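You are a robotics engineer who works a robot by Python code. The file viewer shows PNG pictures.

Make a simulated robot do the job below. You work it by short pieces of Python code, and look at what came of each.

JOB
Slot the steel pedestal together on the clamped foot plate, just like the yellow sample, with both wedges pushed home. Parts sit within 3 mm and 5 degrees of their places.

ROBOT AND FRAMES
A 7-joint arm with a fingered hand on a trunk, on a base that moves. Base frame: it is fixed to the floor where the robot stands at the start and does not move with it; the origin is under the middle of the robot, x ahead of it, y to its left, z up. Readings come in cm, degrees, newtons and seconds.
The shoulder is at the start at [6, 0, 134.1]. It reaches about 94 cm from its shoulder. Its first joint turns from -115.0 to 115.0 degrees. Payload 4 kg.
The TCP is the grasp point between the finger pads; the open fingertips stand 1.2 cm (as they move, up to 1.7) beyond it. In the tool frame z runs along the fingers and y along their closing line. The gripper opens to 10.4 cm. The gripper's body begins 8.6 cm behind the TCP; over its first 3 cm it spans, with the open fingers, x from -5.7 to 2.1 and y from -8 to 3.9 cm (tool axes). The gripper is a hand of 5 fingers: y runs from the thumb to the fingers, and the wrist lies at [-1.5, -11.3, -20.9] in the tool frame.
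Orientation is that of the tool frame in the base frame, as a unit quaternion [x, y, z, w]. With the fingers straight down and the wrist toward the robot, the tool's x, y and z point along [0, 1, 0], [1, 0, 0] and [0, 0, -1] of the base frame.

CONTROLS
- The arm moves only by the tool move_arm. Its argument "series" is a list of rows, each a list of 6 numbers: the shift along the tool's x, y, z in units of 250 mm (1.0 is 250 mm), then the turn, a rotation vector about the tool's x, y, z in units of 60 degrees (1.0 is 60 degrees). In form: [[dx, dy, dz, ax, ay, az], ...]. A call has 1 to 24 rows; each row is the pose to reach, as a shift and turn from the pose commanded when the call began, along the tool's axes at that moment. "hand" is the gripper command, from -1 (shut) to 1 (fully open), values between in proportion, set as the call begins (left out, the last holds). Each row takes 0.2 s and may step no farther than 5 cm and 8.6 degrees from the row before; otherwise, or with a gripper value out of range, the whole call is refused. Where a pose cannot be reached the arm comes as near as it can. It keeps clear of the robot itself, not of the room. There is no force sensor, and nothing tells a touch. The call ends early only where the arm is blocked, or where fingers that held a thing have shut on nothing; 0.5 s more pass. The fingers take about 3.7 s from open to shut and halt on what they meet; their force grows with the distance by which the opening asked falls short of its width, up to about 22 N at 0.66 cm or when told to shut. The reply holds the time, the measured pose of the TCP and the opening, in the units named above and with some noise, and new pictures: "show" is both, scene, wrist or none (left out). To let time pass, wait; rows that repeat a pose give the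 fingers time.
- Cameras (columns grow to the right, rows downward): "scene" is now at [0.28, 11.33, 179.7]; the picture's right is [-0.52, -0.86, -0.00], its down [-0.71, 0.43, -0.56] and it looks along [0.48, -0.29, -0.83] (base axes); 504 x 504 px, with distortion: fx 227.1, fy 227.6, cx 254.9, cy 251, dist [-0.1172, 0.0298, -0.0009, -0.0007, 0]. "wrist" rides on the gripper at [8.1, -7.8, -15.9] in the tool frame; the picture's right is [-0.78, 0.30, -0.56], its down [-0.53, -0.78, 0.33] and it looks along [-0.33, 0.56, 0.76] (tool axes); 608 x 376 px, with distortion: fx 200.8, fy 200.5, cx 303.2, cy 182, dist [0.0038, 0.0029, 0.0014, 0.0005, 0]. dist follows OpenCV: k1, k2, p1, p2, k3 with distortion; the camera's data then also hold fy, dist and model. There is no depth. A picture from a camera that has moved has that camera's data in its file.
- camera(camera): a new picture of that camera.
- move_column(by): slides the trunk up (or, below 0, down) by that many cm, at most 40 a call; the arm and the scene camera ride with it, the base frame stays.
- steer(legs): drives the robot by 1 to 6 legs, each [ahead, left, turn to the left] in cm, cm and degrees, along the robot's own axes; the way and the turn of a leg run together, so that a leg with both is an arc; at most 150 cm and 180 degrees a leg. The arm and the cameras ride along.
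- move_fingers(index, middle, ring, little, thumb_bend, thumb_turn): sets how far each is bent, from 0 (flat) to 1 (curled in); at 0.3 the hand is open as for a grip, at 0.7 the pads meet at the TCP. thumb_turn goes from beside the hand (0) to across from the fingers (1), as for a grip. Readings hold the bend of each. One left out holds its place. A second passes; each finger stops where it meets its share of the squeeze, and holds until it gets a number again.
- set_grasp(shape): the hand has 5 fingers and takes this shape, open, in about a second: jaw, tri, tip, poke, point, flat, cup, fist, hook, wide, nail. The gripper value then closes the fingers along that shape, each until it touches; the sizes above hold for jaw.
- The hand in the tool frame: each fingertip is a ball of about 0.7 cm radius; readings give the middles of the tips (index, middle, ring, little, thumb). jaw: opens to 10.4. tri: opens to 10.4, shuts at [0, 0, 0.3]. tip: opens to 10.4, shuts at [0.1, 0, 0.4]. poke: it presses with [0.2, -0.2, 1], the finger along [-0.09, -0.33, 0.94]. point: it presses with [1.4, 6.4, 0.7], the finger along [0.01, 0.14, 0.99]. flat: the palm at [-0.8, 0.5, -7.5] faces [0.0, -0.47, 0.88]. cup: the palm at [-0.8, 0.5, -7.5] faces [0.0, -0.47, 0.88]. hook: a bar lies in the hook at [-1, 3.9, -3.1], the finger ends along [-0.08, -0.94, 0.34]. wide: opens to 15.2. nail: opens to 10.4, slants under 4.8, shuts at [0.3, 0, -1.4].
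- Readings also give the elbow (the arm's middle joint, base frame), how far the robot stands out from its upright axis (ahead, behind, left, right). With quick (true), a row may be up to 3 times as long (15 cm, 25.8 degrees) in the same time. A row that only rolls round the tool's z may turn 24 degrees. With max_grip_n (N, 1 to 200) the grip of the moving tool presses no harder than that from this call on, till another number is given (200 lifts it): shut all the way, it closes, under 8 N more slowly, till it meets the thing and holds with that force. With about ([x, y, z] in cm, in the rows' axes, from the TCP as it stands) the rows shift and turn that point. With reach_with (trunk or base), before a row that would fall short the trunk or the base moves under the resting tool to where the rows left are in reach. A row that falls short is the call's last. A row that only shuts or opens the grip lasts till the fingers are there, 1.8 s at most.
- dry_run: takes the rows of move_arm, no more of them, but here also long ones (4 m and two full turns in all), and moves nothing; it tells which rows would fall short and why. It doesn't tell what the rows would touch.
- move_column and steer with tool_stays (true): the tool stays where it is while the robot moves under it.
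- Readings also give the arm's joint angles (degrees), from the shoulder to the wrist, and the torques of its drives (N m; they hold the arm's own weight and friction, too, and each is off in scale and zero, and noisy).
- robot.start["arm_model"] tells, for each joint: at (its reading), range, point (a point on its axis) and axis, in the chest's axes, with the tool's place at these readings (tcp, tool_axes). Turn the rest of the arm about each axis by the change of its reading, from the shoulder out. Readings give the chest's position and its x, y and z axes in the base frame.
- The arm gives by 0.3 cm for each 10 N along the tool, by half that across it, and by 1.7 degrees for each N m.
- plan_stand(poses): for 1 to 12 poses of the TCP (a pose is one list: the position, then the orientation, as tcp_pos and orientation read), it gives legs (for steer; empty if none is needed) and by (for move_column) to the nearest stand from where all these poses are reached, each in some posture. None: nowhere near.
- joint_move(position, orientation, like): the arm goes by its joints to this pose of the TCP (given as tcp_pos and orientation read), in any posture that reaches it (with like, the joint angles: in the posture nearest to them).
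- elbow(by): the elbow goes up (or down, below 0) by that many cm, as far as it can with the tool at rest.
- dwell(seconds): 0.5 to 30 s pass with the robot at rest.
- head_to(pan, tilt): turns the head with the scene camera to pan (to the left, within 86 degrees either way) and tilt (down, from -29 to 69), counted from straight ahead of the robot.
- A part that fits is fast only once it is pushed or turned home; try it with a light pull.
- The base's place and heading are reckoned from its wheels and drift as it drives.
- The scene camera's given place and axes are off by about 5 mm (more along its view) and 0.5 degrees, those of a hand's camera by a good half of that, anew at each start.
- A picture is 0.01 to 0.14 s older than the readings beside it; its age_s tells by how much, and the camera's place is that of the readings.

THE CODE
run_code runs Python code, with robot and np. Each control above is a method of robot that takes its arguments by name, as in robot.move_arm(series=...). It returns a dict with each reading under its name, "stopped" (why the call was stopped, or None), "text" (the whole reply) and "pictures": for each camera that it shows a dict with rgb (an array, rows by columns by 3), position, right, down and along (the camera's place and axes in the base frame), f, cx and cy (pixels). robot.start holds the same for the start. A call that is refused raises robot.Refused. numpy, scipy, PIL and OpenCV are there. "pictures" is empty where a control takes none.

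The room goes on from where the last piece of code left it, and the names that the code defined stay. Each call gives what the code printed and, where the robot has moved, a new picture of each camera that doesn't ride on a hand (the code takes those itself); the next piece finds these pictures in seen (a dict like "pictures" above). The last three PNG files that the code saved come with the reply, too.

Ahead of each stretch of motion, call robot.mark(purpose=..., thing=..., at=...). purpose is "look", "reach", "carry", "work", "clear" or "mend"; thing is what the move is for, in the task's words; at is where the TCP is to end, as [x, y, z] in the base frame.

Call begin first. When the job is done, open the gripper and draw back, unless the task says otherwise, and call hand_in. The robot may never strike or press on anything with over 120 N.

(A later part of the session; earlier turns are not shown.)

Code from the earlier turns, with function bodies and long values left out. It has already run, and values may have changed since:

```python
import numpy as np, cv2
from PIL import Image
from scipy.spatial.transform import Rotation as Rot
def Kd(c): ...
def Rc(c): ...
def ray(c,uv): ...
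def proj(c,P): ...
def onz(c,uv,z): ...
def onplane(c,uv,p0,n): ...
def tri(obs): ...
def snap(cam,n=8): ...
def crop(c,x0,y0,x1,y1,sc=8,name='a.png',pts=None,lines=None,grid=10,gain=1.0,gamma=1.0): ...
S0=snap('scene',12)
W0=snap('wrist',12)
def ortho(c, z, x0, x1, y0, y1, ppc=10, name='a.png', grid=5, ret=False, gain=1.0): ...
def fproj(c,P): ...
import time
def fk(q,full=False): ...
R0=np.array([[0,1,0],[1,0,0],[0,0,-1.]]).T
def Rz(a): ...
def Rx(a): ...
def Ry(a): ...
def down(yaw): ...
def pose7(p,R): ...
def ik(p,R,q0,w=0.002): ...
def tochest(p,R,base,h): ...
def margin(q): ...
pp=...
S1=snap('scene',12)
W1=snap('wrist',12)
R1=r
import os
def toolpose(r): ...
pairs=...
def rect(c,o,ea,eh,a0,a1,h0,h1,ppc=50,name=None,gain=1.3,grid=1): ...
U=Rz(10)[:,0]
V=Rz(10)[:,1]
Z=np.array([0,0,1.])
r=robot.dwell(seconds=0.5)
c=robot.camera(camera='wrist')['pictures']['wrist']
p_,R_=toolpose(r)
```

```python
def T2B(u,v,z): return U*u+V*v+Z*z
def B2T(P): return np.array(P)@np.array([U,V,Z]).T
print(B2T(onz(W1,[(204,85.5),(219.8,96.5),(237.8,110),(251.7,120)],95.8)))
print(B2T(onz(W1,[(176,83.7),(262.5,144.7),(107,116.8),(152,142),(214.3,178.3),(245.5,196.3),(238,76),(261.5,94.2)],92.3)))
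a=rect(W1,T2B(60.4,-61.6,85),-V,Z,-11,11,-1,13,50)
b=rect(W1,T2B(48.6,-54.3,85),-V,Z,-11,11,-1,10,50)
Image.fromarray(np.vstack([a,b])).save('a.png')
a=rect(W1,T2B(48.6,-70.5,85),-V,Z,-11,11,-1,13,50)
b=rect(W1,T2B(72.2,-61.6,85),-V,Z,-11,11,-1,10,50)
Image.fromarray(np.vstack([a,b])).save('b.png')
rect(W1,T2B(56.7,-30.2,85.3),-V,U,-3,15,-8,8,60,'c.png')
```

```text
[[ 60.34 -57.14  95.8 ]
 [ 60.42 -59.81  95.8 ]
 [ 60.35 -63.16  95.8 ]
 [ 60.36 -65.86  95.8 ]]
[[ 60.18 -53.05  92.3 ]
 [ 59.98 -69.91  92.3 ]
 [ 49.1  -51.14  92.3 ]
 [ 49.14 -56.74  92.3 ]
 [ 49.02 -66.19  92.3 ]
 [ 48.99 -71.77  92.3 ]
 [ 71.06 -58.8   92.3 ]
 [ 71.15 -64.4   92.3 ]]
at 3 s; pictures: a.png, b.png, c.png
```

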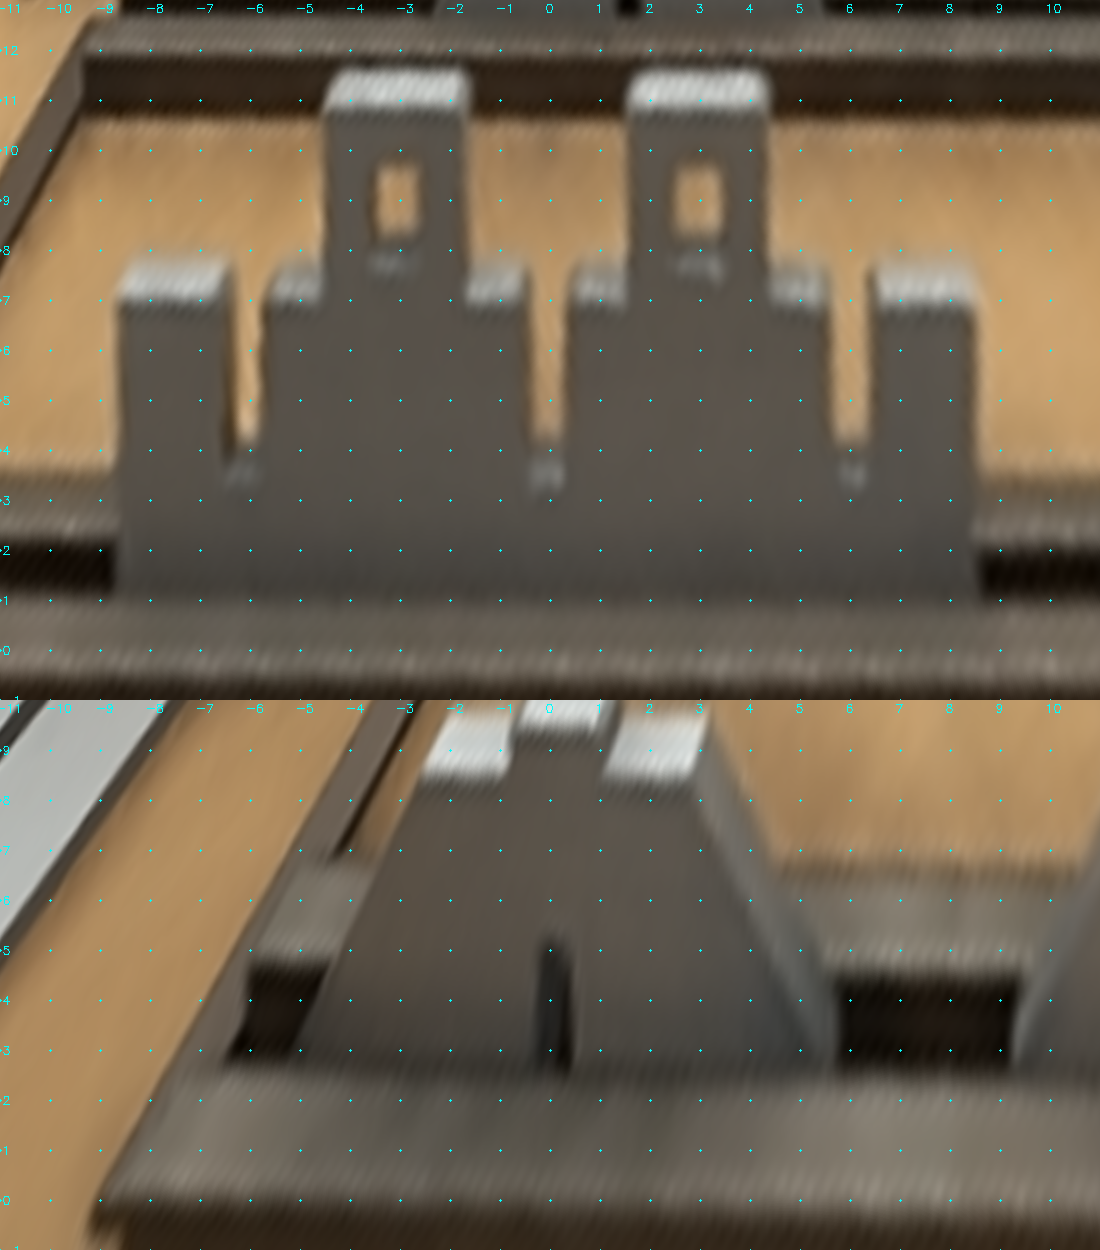

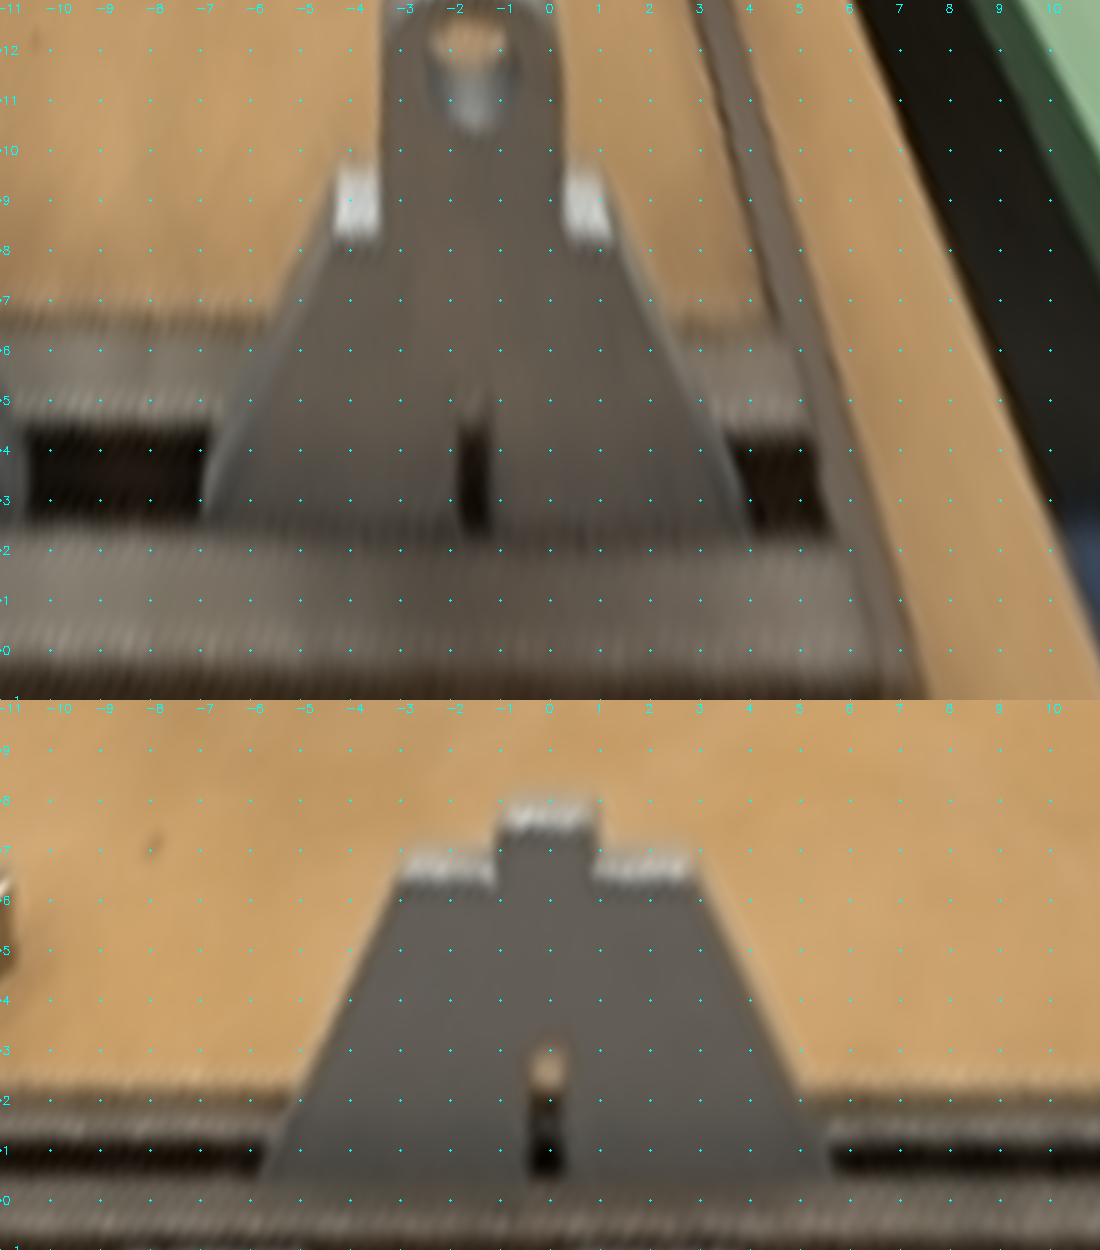

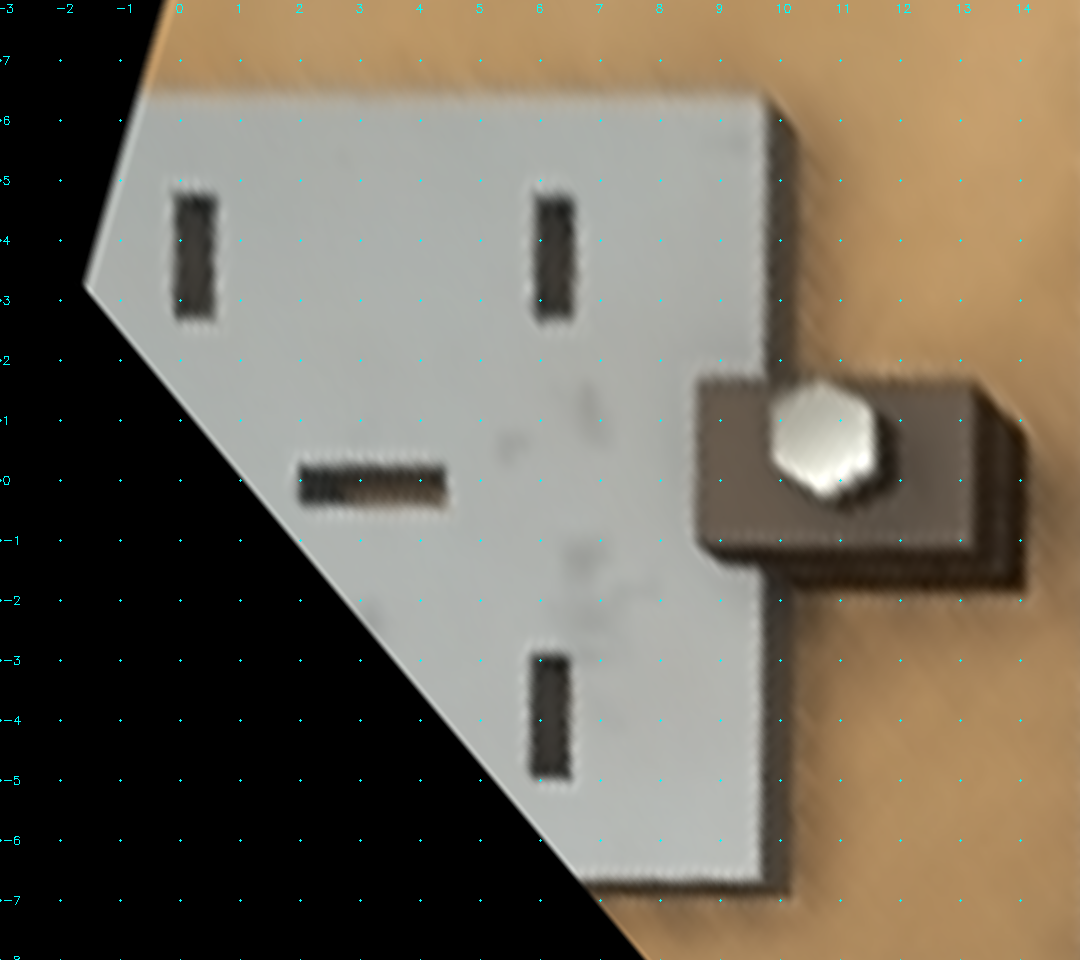

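```python
src=r'''
from scipy.ndimage import map_coordinates, gaussian_filter1d
from scipy.spatial import cKDTree
RT=Rz(10)
PR={};PRI={}
def par(n,v,s): PR[n]=float(v);PRI[n]=(float(v),float(s))
def par6(n,v,s):
    for k,a,b in zip(('x','y','z','rx','ry','rz'),v,s): par(n+'.'+k,a,b)
def get6(P,n): return np.array([P[n+'.'+k] for k in ('x','y','z','rx','ry','rz')])
def rv(d): return cv2.Rodrigues(np.radians(np.array(d,float)))[0]
def lg(R): return np.degrees(Rot.from_matrix(R).as_rotvec())
class Rec(dict):
    def __init__(s,d): super().__init__(d); s.used=set()
    def __getitem__(s,k): s.used.add(k); return dict.__getitem__(s,k)
UPV=np.array([[0,-1,0],[0,0,1],[-1,0,0.]]).T
FLAT=np.array([[0,-1,0],[1,0,0],[0,0,1.]]).T
def box(cx,cy,a,b): return np.array([[cx-a,cy-b],[cx+a,cy-b],[cx+a,cy+b],[cx-a,cy+b]])
def mirror(h):
    h=np.array(h,float); return np.vstack([h,(h*[-1,1])[::-1]])
def sh_foot(P):
    p=P['P'];L=[box(0,0,P['fL'],P['fW'])]
    for a in(-p,0,p):
        for s in(-1,1): L.append(box(a,s*P['rtc'],P['sw'],P['rsl']))
    for s in(-1,1): L.append(box(s*p/2,0,P['wsl'],P['sw']))
    return L,-P['fT'],0.
def sh_web(P):
    p=P['P'];H=P['H'];sb=P['wsb'];st=P['wst'];sd=P['wsd'];tw=P['tw'];th=H+P['th'];tb=P['wtb'];td=P['td'];c=P['tbc'];tc=P['tc']
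    h=[(p/2-tb,0),(p/2-tb+c,-td),(p/2+tb-c,-td),(p/2+tb,0),(P['wL'],0),(P['wL'],H),(p+st,H),(p+sb,H-P['wfl']),(p+sb,sd),(p-sb,sd),(p-sb,H-P['wfl']),(p-st,H),(p/2+tw,H),(p/2+tw,th-P['tch']),(p/2+tw-tc,th),(p/2-tw+tc,th),(p/2-tw,th-P['tch']),(p/2-tw,H),(st,H),(sb,H-P['wfl']),(sb,sd)]
    L=[mirror(h)]
    for s in(-1,1): L.append(box(s*p/2,H+(P['h0']+P['h1'])/2,P['hw'],(P['h1']-P['h0'])/2))
    return L,-P['T']/2,P['T']/2
def ribbase(P):
    H=P['H'];c=P['rtc'];tb=P['rtb'];td=P['td'];k=P['tbc']
    return [(P['rsb'],P['rsd']),(P['rsb'],P['rfl']),(P['rst'],0),(c-tb,0),(c-tb+k,-td),(c+tb-k,-td),(c+tb,0),(P['rB'],0),(P['rB'],P['rV']),(P['rA'],H)]
def sh_rib(P):
    H=P['H'];return [mirror(ribbase(P)+[(P['ttw'],H),(P['ttw2'],H+P['tth'])])],-P['T']/2,P['T']/2
def sh_eye(P):
    H=P['H'];r=P['er'];c=H+P['ec']
    arc=[(r*np.cos(a),c+r*np.sin(a)) for a in np.radians([0,16,32,48,65,82])]
    an=np.radians(np.arange(0,360,22.5))
    return [mirror(ribbase(P)+[(r,H)]+arc),np.c_[P['ehr']*np.cos(an),H+P['ehc']+P['ehr']*np.sin(an)]],-P['T']/2,P['T']/2
def sh_cap(P):
    p=P['P'];L=[box(0,0,P['cL'],P['cW']),box(0,0,P['csw'],P['cel'])]
    for s in(-1,1): L+= [box(s*p/2,0,P['ctl'],P['csw']),box(s*p,0,P['csw'],P['crl'])]
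    return L,0.,P['cT']
def sh_wedge(P):
    l=P['gL']/2
    return [np.array([[-l,0],[l,0],[l,P['g1']],[-l,P['g0']]])],-P['gT']/2,P['gT']/2
def sh_rails(P):
    L=[]
    for i in(-1,0,1):
        for s in(-1,1): L.append(box(0,i*P['kP']+s*(P['kg']+P['kw']/2),P['kL'],P['kw']/2))
    return L,-P['kH'],0.
OBJ={}
def free_pose(n,Rn):
    def f(P):
        g=get6(P,n);return rv(g[3:])@Rn,g[:3]
    return f
def addobj(n,shape,Rn,v,s):
    par6(n,v,s);OBJ[n]=dict(shape=shape,pose=free_pose(n,Rn))
VIEW={}
def addview(n,c,kind,objs,stand=None,masks=None,occ=(),sig=(.1,.1,.1,.1,.1,.1)):
    par6(n,[0]*6,sig)
    g=c['rgb'].astype(np.float32)
    ycc=cv2.cvtColor(g/255,cv2.COLOR_RGB2YCrCb)*255
    VIEW[n]=dict(c=c,kind=kind,objs=list(objs),occ=list(occ),stand=stand,p=RT.T@c['position'],R=Rc(c)@RT,ycc=ycc,masks=masks or [],meas={})
def campose(P,n):
    v=VIEW[n];m=get6(P,v['kind']);e=get6(P,n)
    R=rv(m[3:])@v['R']@rv(e[3:]).T;p=v['p']+v['R'].T@m[:3]+e[:3]
    if v['stand']:
        o=get6(P,v['stand']);Q=rv(o[3:]);p=Q@p+o[:3];R=R@Q.T
    return R,p
def camof(n,P=None):
    P=PR if P is None else P
    R,p=campose(P,n);v=VIEW[n];c=dict(v['c']);k=v['kind']
    c.update(position=p,right=R[0],down=R[1],along=R[2],f=c['f']*(1+P[k+'.f']),fy=c['fy']*(1+P[k+'.f']+P[k+'.a']),cx=c['cx']+P[k+'.cx'],cy=c['cy']+P[k+'.cy'],dist=np.array(c['dist'])+[P[k+'.k1'],0,0,0,0]))
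    return c
def verts(P,o):
    L,z0,z1=OBJ[o]['shape'](P);R,t=OBJ[o]['pose'](P)
    A=np.vstack(L);n=len(A)
    return np.vstack([np.c_[A,np.full(n,z0)],np.c_[A,np.full(n,z1)]])@R.T+t
def edges(o):
    L,_,_=OBJ[o]['shape'](PR);n=sum(len(l) for l in L);E=[];k=0
    for l in L:
        m=len(l)
        for i in range(m):
            j=(i+1)%m;E+=[(k+i,k+j),(n+k+i,n+k+j)]
            a=l[j]-l[i];b=l[i]-l[i-1]
            if a@b/(np.linalg.norm(a)*np.linalg.norm(b)+1e-9)<0.9: E.append((k+i,n+k+i))
        k+=m
    return np.array(E)
def solid(o):
    L,z0,z1=OBJ[o]['shape'](PR);A=np.vstack(L);lo=A.min(0)-.1;hi=A.max(0)+.1;s=100
    M=np.zeros((int((hi[1]-lo[1])*s)+1,int((hi[0]-lo[0])*s)+1),np.uint8)
    cv2.fillPoly(M,[np.round((l-lo)*s*16).astype(np.int32) for l in L],1,shift=4)
    M=cv2.erode(M,np.ones((5,5),np.uint8))
    return M,lo,hi,s,z0+.012,z1-.012,OBJ[o]['pose'](PR)
def hidden(X,C,sol):
    M,lo,hi,s,z0,z1,(R,t)=sol
    a=(X-t)@R;d=(C-t)@R-a;d=np.where(np.abs(d)<1e-9,1e-9,d)
    l=np.r_[lo,z0];h=np.r_[hi,z1]
    ta=(l-a)/d;tb=(h-a)/d
    t0=np.maximum(np.minimum(ta,tb).max(1),0);t1=np.minimum(np.maximum(ta,tb).min(1),1)
    out=np.zeros(len(X),bool);ok=np.where(t1>t0)[0]
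    if len(ok):
        tt=t0[ok,None]+(t1-t0)[ok,None]*np.linspace(0,1,40)[None]
        q=a[ok,None,:2]+tt[...,None]*d[ok,None,:2]
        ij=np.round((q-lo)*s).astype(int)
        out[ok]=M[np.clip(ij[...,1],0,M.shape[0]-1),np.clip(ij[...,0],0,M.shape[1]-1)].any(1)
    return out
def samples(n,step=1.0,objs=None):
    v=VIEW[n];c=camof(n);allo=list(dict.fromkeys(v['objs']+v['occ']+list(objs or [])));sols=[solid(o) for o in allo];out={}
    Hh,Ww=v['ycc'].shape[:2];mk=np.zeros((Hh,Ww),np.uint8)
    for m in v['masks']: cv2.fillPoly(mk,[np.array(m,np.int32)],1)
    for o in allo:
        Vx=verts(PR,o);E=edges(o);uv=fproj(c,Vx);dep=(Vx-c['position'])@c['along']
        I=[];S=[];D=[]
        for k,(i,j) in enumerate(E):
            if min(dep[i],dep[j])<2: continue
            l=np.linalg.norm(uv[i]-uv[j]);m=int(min(max(l/step,1),800))
            s=(np.arange(m)+.5)/m;I+=[k]*m;S+=list(s);D+=list(np.minimum(s,1-s)*l)
        if not I: continue
        I=np.array(I);S=np.array(S);D=np.array(D);A=Vx[E[I,0]];B=Vx[E[I,1]]
        X=A+(B-A)*S[:,None];q=fproj(c,X);tg=fproj(c,X+(B-A)*1e-3)-q;tg/=np.linalg.norm(tg,axis=1,keepdims=True)+1e-12
        ok=(q[:,0]>3)&(q[:,0]<Ww-4)&(q[:,1]>3)&(q[:,1]<Hh-4)
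        ok[ok]&=mk[np.round(q[ok,1]).astype(int),np.round(q[ok,0]).astype(int)]==0
        for sl in sols:
            if ok.any(): ok[ok]&=~hidden(X[ok],c['position'],sl)
        if ok.any(): out[o]=dict(e=E[I[ok]],k=I[ok],s=S[ok],q=q[ok],t=tg[ok],d=D[ok])
    return out
def measure(n,rng=2.0,sep=2.0,thr=3.0):
    v=VIEW[n];sm=samples(n);v['meas']={}
    if not sm: return
    allq=np.vstack([s['q'] for s in sm.values()]);tree=cKDTree(allq)
    for o in v['objs']:
        if o not in sm: continue
        s=sm[o];q=s['q'];t=s['t'];nr=np.c_[-t[:,1],t[:,0]]
        near=np.full(len(q),9.)
        for i,nb in enumerate(tree.query_ball_point(q,2*rng+1.5)):
            d=allq[nb]-q[i];dn=np.abs(d@nr[i]);m=(np.abs(d@t[i])<1.0)&(dn>0.45)
            if m.any(): near[i]=dn[m].min()
        ds=np.arange(-rng-1.5,rng+1.51,0.125)
        pts=q[:,None,None,:]+ds[None,:,None,None]*nr[:,None,None,:]+np.array([-.7,0,.7])[None,None,:,None]*t[:,None,None,:]
        G=[]
        for ch in range(3):
            pr=map_coordinates(v['ycc'][...,ch],[pts[...,1],pts[...,0]],order=3,mode='nearest').mean(2)
            G.append(gaussian_filter1d(pr,3,axis=1,order=1,mode='nearest')*8)
        g=np.sqrt(G[0]**2+1.5*(G[1]**2+G[2]**2))
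        pk=np.zeros_like(g,bool);pk[:,1:-1]=(g[:,1:-1]>g[:,:-2])&(g[:,1:-1]>=g[:,2:])
        lim=np.minimum(rng,near*0.55)
        sc=np.where(pk&(np.abs(ds)[None]<=lim[:,None]),g*np.exp(-.5*(ds/rng)**2)[None],0)
        j=np.clip(sc.argmax(1),1,len(ds)-2);ii=np.arange(len(q));gm=g[ii,j]
        den=g[ii,j-1]-2*gm+g[ii,j+1];off=ds[j]+0.125*0.5*(g[ii,j-1]-g[ii,j+1])/np.where(np.abs(den)<1e-9,-1,den)
        loc=np.array([g[i,max(j[i]-16,0):j[i]+17].max() for i in ii])
        ok=(sc.max(1)>0)&(gm>thr)&(near>=sep)&(s['d']>1.0)&(gm>0.3*loc)
        w=np.minimum(gm/15,1)*np.where(near<3,0.6,1)
        if ok.sum(): v['meas'][o]=dict(e=s['e'][ok],s=s['s'][ok],m=(q+off[:,None]*nr)[ok],n=nr[ok],w=w[ok])
def resid(P,n,o):
    m=VIEW[n]['meas'][o];Vx=verts(P,o);A=Vx[m['e'][:,0]];B=Vx[m['e'][:,1]]
    return ((fproj(camof(n,P),A+(B-A)*m['s'][:,None])-m['m'])*m['n']).sum(1)
EXTRA={}
def solve(views,free=None,its=2,c0=0.35,sp=0.45):
    blocks=[((lambda P,n=n,o=o:resid(P,n,o)),VIEW[n]['meas'][o]['w']*VIEW[n].get('wt',1)) for n in views for o in VIEW[n]['meas']]
    blocks+=[(f,None) for f in EXTRA.values()]
    isfree=lambda k:PRI[k][1]>0 and (free is None or (free(k) if callable(free) else any(k==f or k.startswith(f+'.') for f in free)))
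    used=[]
    for f,_ in blocks:
        r=Rec(PR);f(r);used.append([k for k in sorted(r.used) if isfree(k)])
    keys=sorted(set(sum(used,[])));ix={k:i for i,k in enumerate(keys)}
    for it in range(its):
        Hs=np.diag([1/PRI[k][1]**2 for k in keys]);g=np.array([(PR[k]-PRI[k][0])/PRI[k][1]**2 for k in keys])
        for (f,w0),us in zip(blocks,used):
            if not us: continue
            r=f(PR);J=np.zeros((len(r),len(us)))
            for a,k in enumerate(us):
                o=PR[k];PR[k]=o+1e-5;J[:,a]=(f(PR)-r)/1e-5;PR[k]=o
            w=np.ones(len(r)) if w0 is None else w0**2/sp**2/(1+(r/c0)**2)
            id_=[ix[k] for k in us];Hs[np.ix_(id_,id_)]+=J.T@(J*w[:,None]);g[id_]+=J.T@(r*w)
        d=-np.linalg.solve(Hs,g)
        for k in keys: PR[k]+=d[ix[k]]
    C=np.linalg.inv(Hs);global SD,COV
    COV=(keys,C)
    SD.update({k:np.sqrt(C[ix[k],ix[k]]) for k in keys})
SD={}
def fit(views,free=None,rngs=(3,2,1.2,1.0),quiet=False,sep=2.0):
    for rg in rngs:
        for n in views: measure(n,rg,sep)
        solve(views,free,2,c0=max(0.3,rg/3))
    if not quiet:
        for n in views: print(n,{o:(len(m['s']),round(float(np.median(np.abs(resid(PR,n,o)))),2)) for o,m in VIEW[n]['meas'].items()})
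def show(n,name,box_=None,objs=None,sc=None,gain=1.2,pad=8):
    sm=samples(n,0.5,objs);v=VIEW[n]
    if box_ is None:
        q=np.vstack([s['q'] for o,s in sm.items() if o in(objs or v['objs'])]);Hh,Ww=v['ycc'].shape[:2]
        box_=(max(int(q[:,0].min())-pad,0),max(int(q[:,1].min())-pad,0),min(int(q[:,0].max())+pad,Ww),min(int(q[:,1].max())+pad,Hh))
    x0,y0,x1,y1=box_;sc=sc or max(1,min(int(1250/(x1-x0)),int(1000/(y1-y0))))
    crop(v['c'],x0,y0,x1,y1,sc,name,grid=20 if sc<8 else 10,gain=gain)
    im=np.array(Image.open(name))
    for o,s in sm.items():
        for u,w in s['q']:
            a=int(round((u-x0+.5)*sc-.5));b=int(round((w-y0+.5)*sc-.5))
            if 0<=a<im.shape[1]-1 and 0<=b<im.shape[0]-1: im[b:b+1+(sc>5),a:a+1+(sc>5)]=(255,0,0)
    Image.fromarray(im).save(name)
def pp(*ns):
    for n in ns:
        if n in PR: print('%s=%.3f(%.3f)'%(n,PR[n],SD.get(n,-1)),end=' ')
        else: print(n,np.round(get6(PR,n),3).tolist(),'sd',[round(float(SD.get(n+'.'+k,-1)),3) for k in('x','y','z','rx','ry','rz')])
    print()
def ptcon(name,n,o,locs,uvs,sig=0.7):
    uvs=np.array(uvs,float)
    def f(P):
        R,t=OBJ[o]['pose'](P);L=np.array(locs(P) if callable(locs) else locs,float)
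        return ((fproj(camof(n,P),L@R.T+t)-uvs)/sig).ravel()
    EXTRA[name]=f
'''
open('fitlib.py','w').write(src);exec(src)
DIM=dict(P=(6.05,.2),fL=(9.55,.3),fW=(6.6,.3),rtc=(3.85,.2),sw=(.35,.05),rsl=(1.05,.1),wsl=(1.25,.1),fT=(.6,.1),T=(.6,.05),H=(7.0,.0),wsb=(.36,.05),wst=(.5,.1),wfl=(1.2,.3),wsd=(3.35,.3),tw=(1.42,.1),th=(3.8,.3),tc=(.1,.1),tch=(.4,.1),wtb=(1.2,.1),td=(.55,.1),tbc=(.05,.1),wL=(8.55,.3),h0=(.5,.2),h1=(2.75,.2),hw=(.47,.1),
rsb=(.35,.05),rsd=(3.6,.4),rfl=(1.0,.3),rst=(.5,.1),rtb=(1.,.1),rB=(5.7,.3),rV=(.5,.3),rA=(2.8,.2),ttw=(.95,.1),ttw2=(.9,.1),tth=(1.,.2),er=(1.83,.2),ec=(3.2,.4),ehc=(3.2,.4),ehr=(.95,.2),
cL=(8.8,.5),cW=(3.,.3),csw=(.4,.08),cel=(1.95,.2),ctl=(1.5,.2),crl=(1.05,.2),cT=(.6,.1),gL=(7.,.5),g0=(1.,.3),g1=(1.9,.3),gT=(.8,.2),kP=(11.2,.5),kg=(.4,.1),kw=(.8,.2),kL=(15,1),kH=(1.6,.5))
for k,(a,b) in DIM.items(): par(k,a,b)
par6('wrist',[0]*6,[.3,.3,.4,.3,.3,.3]);par6('scene',[0]*6,[.5,.5,1.,.5,.5,.5]);par6('stand0',[0]*6,[1,1,.02,.03,.03,1])
for k in('wrist','scene'):
    par(k+'.f',0,.004);par(k+'.a',0,.001);par(k+'.cx',0,.7);par(k+'.cy',0,.7);par(k+'.k1',0,.002)
addobj('foot',sh_foot,FLAT,[56.6,-30.4,85.3,0,0,0],[2,2,2,.02,.02,3])
addobj('rails',sh_rails,FLAT,[60.6,-61.6,86.3,0,0,0],[2,2,2,.02,.02,3])
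addobj('web0',sh_web,UPV,[60.7,-61.6,85,0,0,0],[2,2,2,.1,4,3])
addobj('ribN0',sh_rib,UPV,[49.5,-54,85.2,0,0,0],[2,2,2,.1,4,3])
addobj('ribF0',sh_rib,UPV,[71.6,-61.6,85.2,0,0,0],[2,2,2,.1,4,3])
addobj('eye0',sh_eye,UPV,[49.5,-69,85.2,0,0,0],[2,2,2,.1,4,3])
addobj('cap0',sh_cap,FLAT,[50,0,86.5,0,0,0],[2,2,2,.05,.05,5])
HAND0=[(305,165),(322,152),(360,143),(385,150),(445,195),(490,230),(608,230),(608,376),(425,376),(385,290),(378,262),(335,285),(285,303),(268,298),(270,275),(305,248),(318,215),(350,198),(315,192)]
rack=['web0','ribN0','ribF0','eye0','rails']
addview('W0',W0,'wrist',['foot','cap0']+rack,'stand0',[HAND0]);addview('W1',W1,'wrist',['foot']+rack,None,[HAND0])
addview('S0',S0,'scene',['foot','cap0']+rack,'stand0');addview('S1',S1,'scene',['foot','cap0']+rack,None,[[(275,302),(300,278),(325,262),(330,330),(250,330)]])
fc=lambda P:[(-P['fL'],-P['fW'],0),(-P['fL'],P['fW'],0),(P['fL'],P['fW'],0),(P['fL'],-P['fW'],0)]
ptcon('a','S0','foot',fc,[(237.8,260.2),(221.8,243.5),(250,224),(266.8,239)])
ptcon('b','W0','foot',fc,[(191.7,61.7),(214.3,32.2),(279.3,78.5),(268.7,108)])
ptcon('c','S1','foot',fc,[(206.3,332),(193.5,305.7),(232.3,284.7),(246.8,308.5)])
ptcon('d','W1','foot',lambda P:fc(P)[2:]+[(0,P['rtc'],0),(P['P'],P['rtc'],0),(P['P'],-P['rtc'],0)],[(109,51.5),(29.3,90.3),(20.7,10),(70,41.8),(17.5,62.5)])
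tn=lambda P:[(-P['P']/2,P['H']+P['th'],0),(P['P']/2,P['H']+P['th'],0)]
ptcon('e','S0','web0',tn,[(279.8,195.7),(287.8,190.7)]);ptcon('f','S1','web0',tn,[(271,258.3),(282.7,252.3)])
tn2=lambda P:tn(P)+[(-P['wL'],P['H'],.3),(P['wL'],P['H'],.3)]
ptcon('g','W0','web0',tn2,[(351.8,95.8),(366.5,107.5),(328.3,94),(367.5,125.3)]);ptcon('h','W1','web0',tn2,[(213,89.7),(245.8,114),(176,83.7),(262.5,144.7)])
rb=lambda P:[(0,P['H']+P['tth'],0),(-P['rA'],P['H'],.3),(P['rA'],P['H'],.3)]
ptcon('i','W0','ribN0',rb,[(329.5,120.3),(318.3,117.8),(334.7,129.3)]);ptcon('j','W1','ribN0',rb,[(131,124),(107,116.8),(152,142)])
ptcon('k','W0','ribF0',rb,[(353,85),(345,82.5),(356.5,93.5)]);ptcon('l','W1','ribF0',rb,[(252.5,81.3),(238,76),(261.5,94.2)])
ptcon('m','W1','eye0',lambda P:rb(P)[1:]+[(0,P['H']+P['ehc'],0)],[(214.3,178.3),(245.5,196.3),(238,178.7)]);ptcon('n','W0','eye0',lambda P:[(0,P['H']+P['ehc'],0),(-P['rA'],P['H'],.3)],[(376.8,144.3),(359,145.3)])
cc=lambda P:[(-P['cL'],-P['cW'],.6),(-P['cL'],P['cW'],.6),(P['cL'],P['cW'],.6),(P['cL'],-P['cW'],.6)]
ptcon('o','S1','cap0',cc,[(139.5,377.3),(135,363.7),(175,341),(181.3,354)],1);ptcon('p','S0','cap0',cc,[(189.5,301.3),(182.8,292.3),(214,269.5),(221.3,277.7)],1)
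ptcon('q','W0','cap0',lambda P:cc(P)[2:],[(131,8),(113,21.5)],1)
ptcon('r','W1','rails',lambda P:[(-P['kL'],P['kP']+P['kg']+P['kw'],0),(P['kL'],P['kP']+P['kg']+P['kw'],0)],[(181.5,51),(295.5,137)],1)
EXTRA['s']=lambda P:np.array([(P['rails.x']-P['web0.x'])/.05,(P['rails.x']-P['kP']-P['ribN0.x'])/.05,(P['rails.x']-P['kP']-P['eye0.x'])/.05,(P['rails.x']+P['kP']-P['ribF0.x'])/.05]+[(P['web0.z']-P[o+'.z'])/.02 for o in('ribN0','ribF0','eye0')]+[(P['rails.rz']-P[o+'.rz'])/.3 for o in('web0','ribN0','ribF0','eye0')])
EXTRA['t']=lambda P:np.array([P[o+'.ry']/.3 for o in('web0','ribN0','ribF0','eye0')])
solve([],its=6)
pp('wrist','scene','stand0','foot','cap0',*rack);pp(*DIM)
print({k:np.abs(f(PR)).max().round(1) for k,f in EXTRA.items()})
show('W1','a.png');show('W0','b.png')
```

```text
Traceback (most recent call last):
  File "code14", line 217, in <module>
    open('fitlib.py','w').write(src);exec(src)
                                     ~~~~^^^^^
  File "<string>", line 76
    c.update(position=p,right=R[0],down=R[1],along=R[2],f=c['f']*(1+P[k+'.f']),fy=c['fy']*(1+P[k+'.f']+P[k+'.a']),cx=c['cx']+P[k+'.cx'],cy=c['cy']+P[k+'.cy'],dist=np.array(c['dist'])+[P[k+'.k1'],0,0,0,0]))
                                                                                                                                                                                                            ^
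SyntaxError: unmatched ')'
at 3 s; pictures: none, as the robot has not moved
```

```python
src=src.replace("0,0,0,0]))\n    return c","0,0,0,0])\n    return c")
open('fitlib.py','w').write(src);exec(src)
DIM=dict(P=(6.05,.2),fL=(9.55,.3),fW=(6.6,.3),rtc=(3.85,.2),sw=(.35,.05),rsl=(1.05,.1),wsl=(1.25,.1),fT=(.6,.1),T=(.6,.05),H=(7.0,.0),wsb=(.36,.05),wst=(.5,.1),wfl=(1.2,.3),wsd=(3.35,.3),tw=(1.42,.1),th=(3.8,.3),tc=(.1,.1),tch=(.4,.1),wtb=(1.2,.1),td=(.55,.1),tbc=(.05,.1),wL=(8.55,.3),h0=(.5,.2),h1=(2.75,.2),hw=(.47,.1),
rsb=(.35,.05),rsd=(3.6,.4),rfl=(1.0,.3),rst=(.5,.1),rtb=(1.,.1),rB=(5.7,.3),rV=(.5,.3),rA=(2.8,.2),ttw=(.95,.1),ttw2=(.9,.1),tth=(1.,.2),er=(1.83,.2),ec=(3.2,.4),ehc=(3.2,.4),ehr=(.95,.2),
cL=(8.8,.5),cW=(3.,.3),csw=(.4,.08),cel=(1.95,.2),ctl=(1.5,.2),crl=(1.05,.2),cT=(.6,.1),gL=(7.,.5),g0=(1.,.3),g1=(1.9,.3),gT=(.8,.2),kP=(11.2,.5),kg=(.4,.1),kw=(.8,.2),kL=(15,1),kH=(1.6,.5))
for k,(a,b) in DIM.items(): par(k,a,b)
par6('wrist',[0]*6,[.3,.3,.4,.3,.3,.3]);par6('scene',[0]*6,[.5,.5,1.,.5,.5,.5]);par6('stand0',[0]*6,[1,1,.02,.03,.03,1])
for k in('wrist','scene'):
    par(k+'.f',0,.004);par(k+'.a',0,.001);par(k+'.cx',0,.7);par(k+'.cy',0,.7);par(k+'.k1',0,.002)
addobj('foot',sh_foot,FLAT,[56.6,-30.4,85.3,0,0,0],[2,2,2,.02,.02,3])
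addobj('rails',sh_rails,FLAT,[60.6,-61.6,86.3,0,0,0],[2,2,2,.02,.02,3])
addobj('web0',sh_web,UPV,[60.7,-61.6,85,0,0,0],[2,2,2,.1,4,3])
addobj('ribN0',sh_rib,UPV,[49.5,-54,85.2,0,0,0],[2,2,2,.1,4,3])
addobj('ribF0',sh_rib,UPV,[71.6,-61.6,85.2,0,0,0],[2,2,2,.1,4,3])
addobj('eye0',sh_eye,UPV,[49.5,-69,85.2,0,0,0],[2,2,2,.1,4,3])
addobj('cap0',sh_cap,FLAT,[50,0,86.5,0,0,0],[2,2,2,.05,.05,5])
HAND0=[(305,165),(322,152),(360,143),(385,150),(445,195),(490,230),(608,230),(608,376),(425,376),(385,290),(378,262),(335,285),(285,303),(268,298),(270,275),(305,248),(318,215),(350,198),(315,192)]
rack=['web0','ribN0','ribF0','eye0','rails']
addview('W0',W0,'wrist',['foot','cap0']+rack,'stand0',[HAND0]);addview('W1',W1,'wrist',['foot']+rack,None,[HAND0])
addview('S0',S0,'scene',['foot','cap0']+rack,'stand0');addview('S1',S1,'scene',['foot','cap0']+rack,None,[[(275,302),(300,278),(325,262),(330,330),(250,330)]])
fc=lambda P:[(-P['fL'],-P['fW'],0),(-P['fL'],P['fW'],0),(P['fL'],P['fW'],0),(P['fL'],-P['fW'],0)]
ptcon('a','S0','foot',fc,[(237.8,260.2),(221.8,243.5),(250,224),(266.8,239)])
ptcon('b','W0','foot',fc,[(191.7,61.7),(214.3,32.2),(279.3,78.5),(268.7,108)])
ptcon('c','S1','foot',fc,[(206.3,332),(193.5,305.7),(232.3,284.7),(246.8,308.5)])
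ptcon('d','W1','foot',lambda P:fc(P)[2:]+[(0,P['rtc'],0),(P['P'],P['rtc'],0),(P['P'],-P['rtc'],0)],[(109,51.5),(29.3,90.3),(20.7,10),(70,41.8),(17.5,62.5)])
tn=lambda P:[(-P['P']/2,P['H']+P['th'],0),(P['P']/2,P['H']+P['th'],0)]
ptcon('e','S0','web0',tn,[(279.8,195.7),(287.8,190.7)]);ptcon('f','S1','web0',tn,[(271,258.3),(282.7,252.3)])
tn2=lambda P:tn(P)+[(-P['wL'],P['H'],.3),(P['wL'],P['H'],.3)]
ptcon('g','W0','web0',tn2,[(351.8,95.8),(366.5,107.5),(328.3,94),(367.5,125.3)]);ptcon('h','W1','web0',tn2,[(213,89.7),(245.8,114),(176,83.7),(262.5,144.7)])
rb=lambda P:[(0,P['H']+P['tth'],0),(-P['rA'],P['H'],.3),(P['rA'],P['H'],.3)]
ptcon('i','W0','ribN0',rb,[(329.5,120.3),(318.3,117.8),(334.7,129.3)]);ptcon('j','W1','ribN0',rb,[(131,124),(107,116.8),(152,142)])
ptcon('k','W0','ribF0',rb,[(353,85),(345,82.5),(356.5,93.5)]);ptcon('l','W1','ribF0',rb,[(252.5,81.3),(238,76),(261.5,94.2)])
ptcon('m','W1','eye0',lambda P:rb(P)[1:]+[(0,P['H']+P['ehc'],0)],[(214.3,178.3),(245.5,196.3),(238,178.7)]);ptcon('n','W0','eye0',lambda P:[(0,P['H']+P['ehc'],0),(-P['rA'],P['H'],.3)],[(376.8,144.3),(359,145.3)])
cc=lambda P:[(-P['cL'],-P['cW'],.6),(-P['cL'],P['cW'],.6),(P['cL'],P['cW'],.6),(P['cL'],-P['cW'],.6)]
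ptcon('o','S1','cap0',cc,[(139.5,377.3),(135,363.7),(175,341),(181.3,354)],1);ptcon('p','S0','cap0',cc,[(189.5,301.3),(182.8,292.3),(214,269.5),(221.3,277.7)],1)
ptcon('q','W0','cap0',lambda P:cc(P)[2:],[(131,8),(113,21.5)],1)
ptcon('r','W1','rails',lambda P:[(-P['kL'],P['kP']+P['kg']+P['kw'],0),(P['kL'],P['kP']+P['kg']+P['kw'],0)],[(181.5,51),(295.5,137)],1)
EXTRA['s']=lambda P:np.array([(P['rails.x']-P['web0.x'])/.05,(P['rails.x']-P['kP']-P['ribN0.x'])/.05,(P['rails.x']-P['kP']-P['eye0.x'])/.05,(P['rails.x']+P['kP']-P['ribF0.x'])/.05]+[(P['web0.z']-P[o+'.z'])/.02 for o in('ribN0','ribF0','eye0')]+[(P['rails.rz']-P[o+'.rz'])/.3 for o in('web0','ribN0','ribF0','eye0')])
EXTRA['t']=lambda P:np.array([P[o+'.ry']/.3 for o in('web0','ribN0','ribF0','eye0')])
solve([],its=6)
pp('wrist','scene','stand0','foot','cap0',*rack);pp(*DIM)
print({k:np.abs(f(PR)).max().round(1) for k,f in EXTRA.items()})
show('W1','a.png');show('W0','b.png')
```

```text
wrist [0.069, -0.067, 0.004, -0.099, -0.003, 0.04] sd [0.273, 0.274, 0.345, 0.236, 0.216, 0.22]
scene [0.131, 0.253, -0.025, 0.404, -0.154, 0.208] sd [0.443, 0.432, 0.71, 0.28, 0.303, 0.296]
stand0 [0.035, 0.18, 0.0, 0.001, -0.001, -0.248] sd [0.356, 0.403, 0.02, 0.03, 0.03, 0.236]
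foot [56.786, -30.221, 85.178, -0.001, 0.0, -0.198] sd [0.399, 0.415, 0.491, 0.02, 0.02, 0.371]
cap0 [50.028, 0.346, 85.717, -0.0, 0.0, 0.058] sd [0.479, 0.602, 0.559, 0.05, 0.05, 0.87]
web0 [60.678, -61.487, 85.188, 0.02, -0.01, -0.419] sd [0.388, 0.331, 0.436, 0.099, 0.281, 0.515]
ribN0 [49.596, -53.86, 85.188, -0.002, 0.076, -0.307] sd [0.339, 0.328, 0.435, 0.1, 0.288, 0.568]
ribF0 [71.778, -61.56, 85.188, 0.002, -0.001, -0.331] sd [0.462, 0.356, 0.436, 0.1, 0.296, 0.584]
eye0 [49.563, -69.036, 85.187, 0.003, -0.097, -0.332] sd [0.34, 0.328, 0.436, 0.1, 0.285, 0.575]
rails [60.679, -61.55, 86.624, -0.0, -0.0, -0.33] sd [0.387, 0.418, 0.559, 0.02, 0.02, 0.512]

P=6.026(0.075) fL=9.556(0.091) fW=6.593(0.082) rtc=3.851(0.066) sw=0.350(-1.000) rsl=1.050(-1.000) wsl=1.250(-1.000) fT=0.600(-1.000) T=0.600(-1.000) H=7.000(-1.000) wsb=0.360(-1.000) wst=0.500(-1.000) wfl=1.200(-1.000) wsd=3.350(-1.000) tw=1.420(-1.000) th=3.911(0.110) tc=0.100(-1.000) tch=0.400(-1.000) wtb=1.200(-1.000) td=0.550(-1.000) tbc=0.050(-1.000) wL=8.506(0.101) h0=0.500(-1.000) h1=2.750(-1.000) hw=0.470(-1.000) rsb=0.350(-1.000) rsd=3.600(-1.000) rfl=1.000(-1.000) rst=0.500(-1.000) rtb=1.000(-1.000) rB=5.700(-1.000) rV=0.500(-1.000) rA=2.827(0.045) ttw=0.950(-1.000) ttw2=0.900(-1.000) tth=1.062(0.098) er=1.830(-1.000) ec=3.200(-1.000) ehc=3.506(0.167) ehr=0.950(-1.000) cL=8.649(0.146) cW=2.864(0.114) csw=0.400(-1.000) cel=1.950(-1.000) ctl=1.500(-1.000) crl=1.050(-1.000) cT=0.600(-1.000) gL=7.000(-1.000) g0=1.000(-1.000) g1=1.900(-1.000) gT=0.800(-1.000) kP=11.100(0.122) kg=0.400(0.100) kw=0.802(0.199) kL=15.097(0.227) kH=1.600(-1.000) 
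{'a': np.float64(0.6), 'b': np.float64(0.9), 'c': np.float64(0.5), 'd': np.float64(0.2), 'e': np.float64(0.3), 'f': np.float64(0.5), 'g': np.float64(0.9), 'h': np.float64(0.4), 'i': np.float64(0.4), 'j': np.float64(0.4), 'k': np.float64(0.9), 'l': np.float64(0.4), 'm': np.float64(0.3), 'n': np.float64(1.1), 'o': np.float64(0.6), 'p': np.float64(0.3), 'q': np.float64(0.2), 'r': np.float64(0.4), 's': np.float64(0.3), 't': np.float64(0.3)}
at 3 s; pictures: a.png, b.png
```

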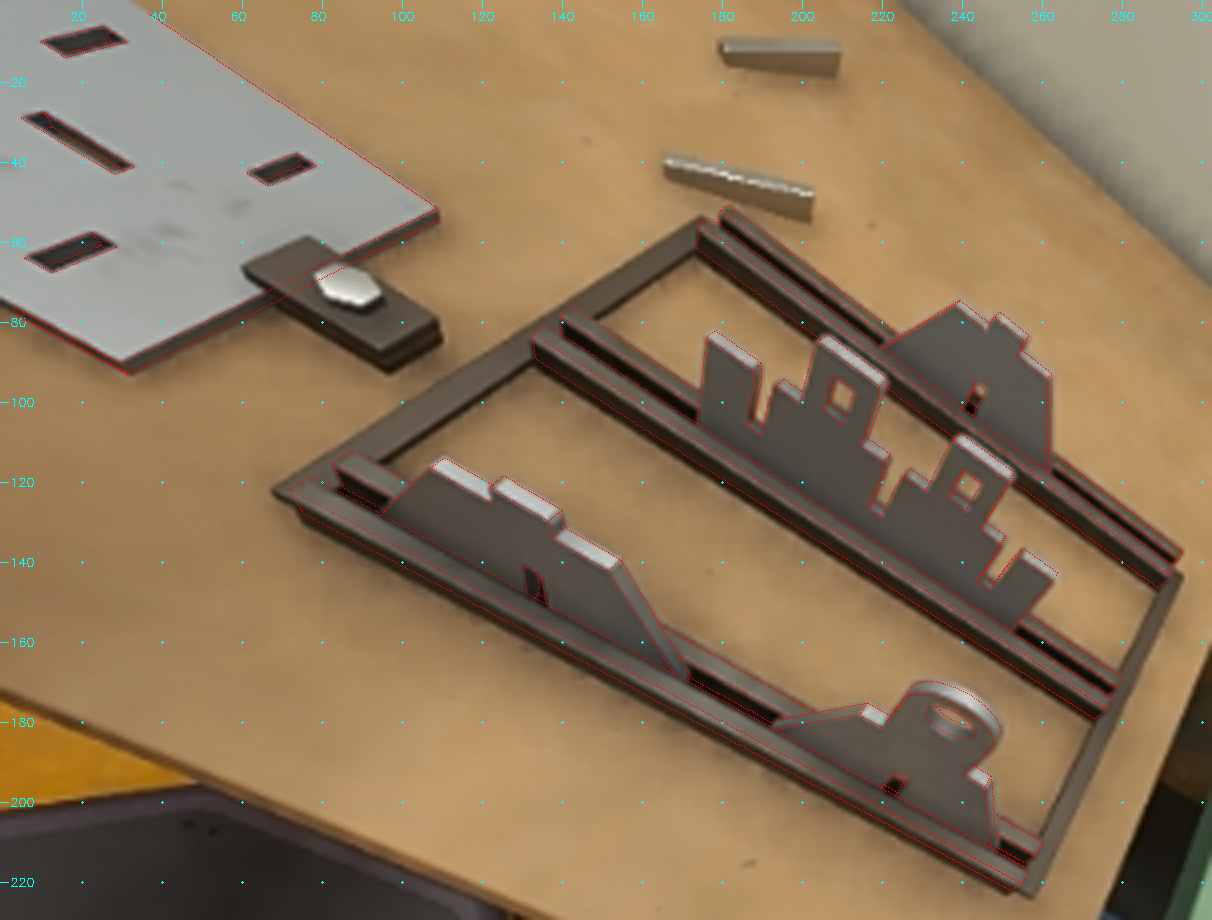

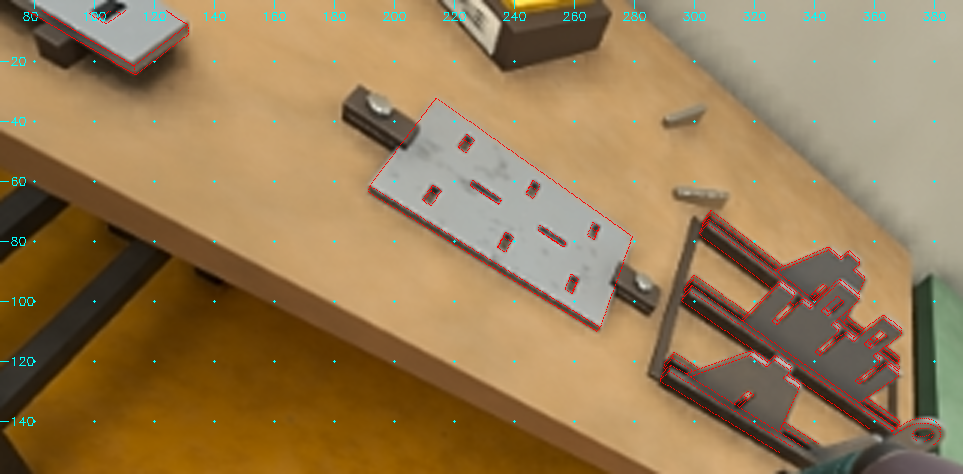

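```python
for k in 'abcdefghijklmnopqr': EXTRA.pop(k,None)
for k,v in dict(qa=(8.75,.3),qb=(13.3,.3),qw=(1.4,.2),qh=(.6,.2),kb=(1.1,.3),kbh=(.6,.3)).items(): par(k,*v)
OBJ['clamp']=dict(shape=lambda P:([box(s*(P['qa']+P['qb'])/2,0,(P['qb']-P['qa'])/2,P['qw']) for s in(-1,1)],0.,P['qh']),pose=OBJ['foot']['pose'])
for n in('W0','W1','S0','S1'):
    VIEW[n]['occ']=['clamp','rails'];VIEW[n]['objs'].remove('rails')
VIEW['S0']['wt']=VIEW['S1']['wt']=0.7
EXTRA['t']=lambda P:np.array([P[o+'.ry']/1.0 for o in('web0','ribN0','ribF0','eye0')])
t=time.time();fit(['W0','W1','S0','S1'],rngs=(1.5,1.2,1.0));print(time.time()-t)
pp('wrist','scene','stand0','foot','cap0',*rack);pp(*DIM);pp('wrist.f','wrist.cx','wrist.cy','wrist.k1')
show('W1','a.png',(165,65,275,165))
def cmdpose(tips,n=10):
    rs=np.random.RandomState(1);A=[];B=[]
    for i in range(n):
        d=rs.uniform(-8,8,3)
        q=robot.dry_run(series=[[*map(float,d/25),0,0,0]])
        k=[x for x in q if x.startswith('fingertips')]
        if k and 'every row' in q['text']: A.append(np.array(tips)+d);B.append(np.array(q[k[0]])@RT)
    A=np.vstack(A);B=np.vstack(B)
    R,e=Rot.align_vectors(B-B.mean(0),A-A.mean(0));R=R.as_matrix()
    return B.mean(0)-R@A.mean(0),R,e/np.sqrt(A.size)
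def tp(r):
    p,R=toolpose(r);return RT.T@p,RT.T@R
p_,R_,e=cmdpose(r['fingertips'],16);print(p_,lg(R_@R0.T),e, tp(r)[0],lg(tp(r)[1]@R0.T))
```

```text
W0 {'foot': (305, 0.09), 'cap0': (139, 0.04), 'web0': (14, 0.06), 'ribN0': (10, 0.05), 'ribF0': (4, 0.03)}
W1 {'foot': (372, 0.05), 'web0': (254, 0.09), 'ribN0': (156, 0.07), 'ribF0': (1, 0.11), 'eye0': (75, 0.08)}
S0 {'foot': (44, 0.04), 'cap0': (60, 0.04), 'ribF0': (1, 0.05)}
S1 {'foot': (76, 0.05), 'cap0': (81, 0.06), 'ribF0': (2, 0.03)}
2.298717975616455
wrist [0.077, -0.047, 0.004, -0.102, 0.193, -0.042] sd [0.267, 0.274, 0.344, 0.186, 0.178, 0.189]
scene [0.079, 0.234, 0.142, 0.468, -0.133, 0.101] sd [0.431, 0.404, 0.671, 0.247, 0.284, 0.282]
stand0 [0.171, 0.22, 0.001, -0.0, 0.002, -0.322] sd [0.295, 0.344, 0.02, 0.03, 0.029, 0.147]
foot [56.76, -30.07, 85.29, -0.001, -0.0, -0.385] sd [0.376, 0.385, 0.461, 0.02, 0.02, 0.251]
cap0 [49.991, 0.318, 86.03, -0.001, 0.001, -0.396] sd [0.406, 0.561, 0.462, 0.05, 0.05, 0.357]
web0 [60.618, -61.413, 85.281, 0.006, -0.101, -0.338] sd [0.381, 0.307, 0.418, 0.092, 0.648, 0.273]
ribN0 [49.499, -53.755, 85.281, -0.003, 0.322, -0.325] sd [0.339, 0.302, 0.417, 0.098, 0.434, 0.291]
ribF0 [71.745, -61.449, 85.281, 0.0, -0.025, -0.324] sd [0.46, 0.338, 0.418, 0.1, 0.959, 0.426]
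eye0 [49.476, -68.918, 85.28, 0.0, -0.224, -0.321] sd [0.341, 0.304, 0.418, 0.098, 0.569, 0.356]
rails [60.617, -61.55, 86.624, -0.0, -0.0, -0.326] sd [0.381, 0.418, 0.559, 0.02, 0.02, 0.307]

P=6.051(0.050) fL=9.589(0.078) fW=6.566(0.055) rtc=3.844(0.040) sw=0.339(0.011) rsl=1.036(0.027) wsl=1.241(0.040) fT=0.766(0.016) T=0.597(0.012) H=7.000(-1.000) wsb=0.349(0.018) wst=0.433(0.069) wfl=1.159(0.296) wsd=3.348(0.134) tw=1.395(0.019) th=3.884(0.065) tc=0.100(0.100) tch=0.400(0.100) wtb=1.200(0.100) td=0.550(0.100) tbc=0.050(0.100) wL=8.555(0.073) h0=0.554(0.075) h1=2.627(0.069) hw=0.460(0.024) rsb=0.354(0.037) rsd=3.584(0.239) rfl=1.000(0.300) rst=0.500(0.100) rtb=1.000(0.100) rB=5.851(0.136) rV=0.571(0.272) rA=2.808(0.031) ttw=0.998(0.042) ttw2=0.833(0.035) tth=1.001(0.037) er=1.909(0.026) ec=3.341(0.126) ehc=3.200(0.400) ehr=0.950(0.200) cL=8.572(0.079) cW=2.934(0.036) csw=0.366(0.058) cel=1.950(0.200) ctl=1.500(0.200) crl=1.031(0.068) cT=0.758(0.021) gL=7.000(-1.000) g0=1.000(-1.000) g1=1.900(-1.000) gT=0.800(-1.000) kP=11.129(0.134) kg=0.400(0.100) kw=0.802(0.199) kL=15.097(0.227) kH=1.600(-1.000) 
wrist.f=-0.001(0.003) wrist.cx=0.147(0.621) wrist.cy=0.168(0.624) wrist.k1=0.000(0.001) 
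[ 42.96 -74.91 107.83] [-0.03 -0.1  -0.78] 0.04425128058919392 [ 42.92 -75.05 107.81] [ 0.    0.   -0.59]
at 3 s; pictures: scene, a.png
```

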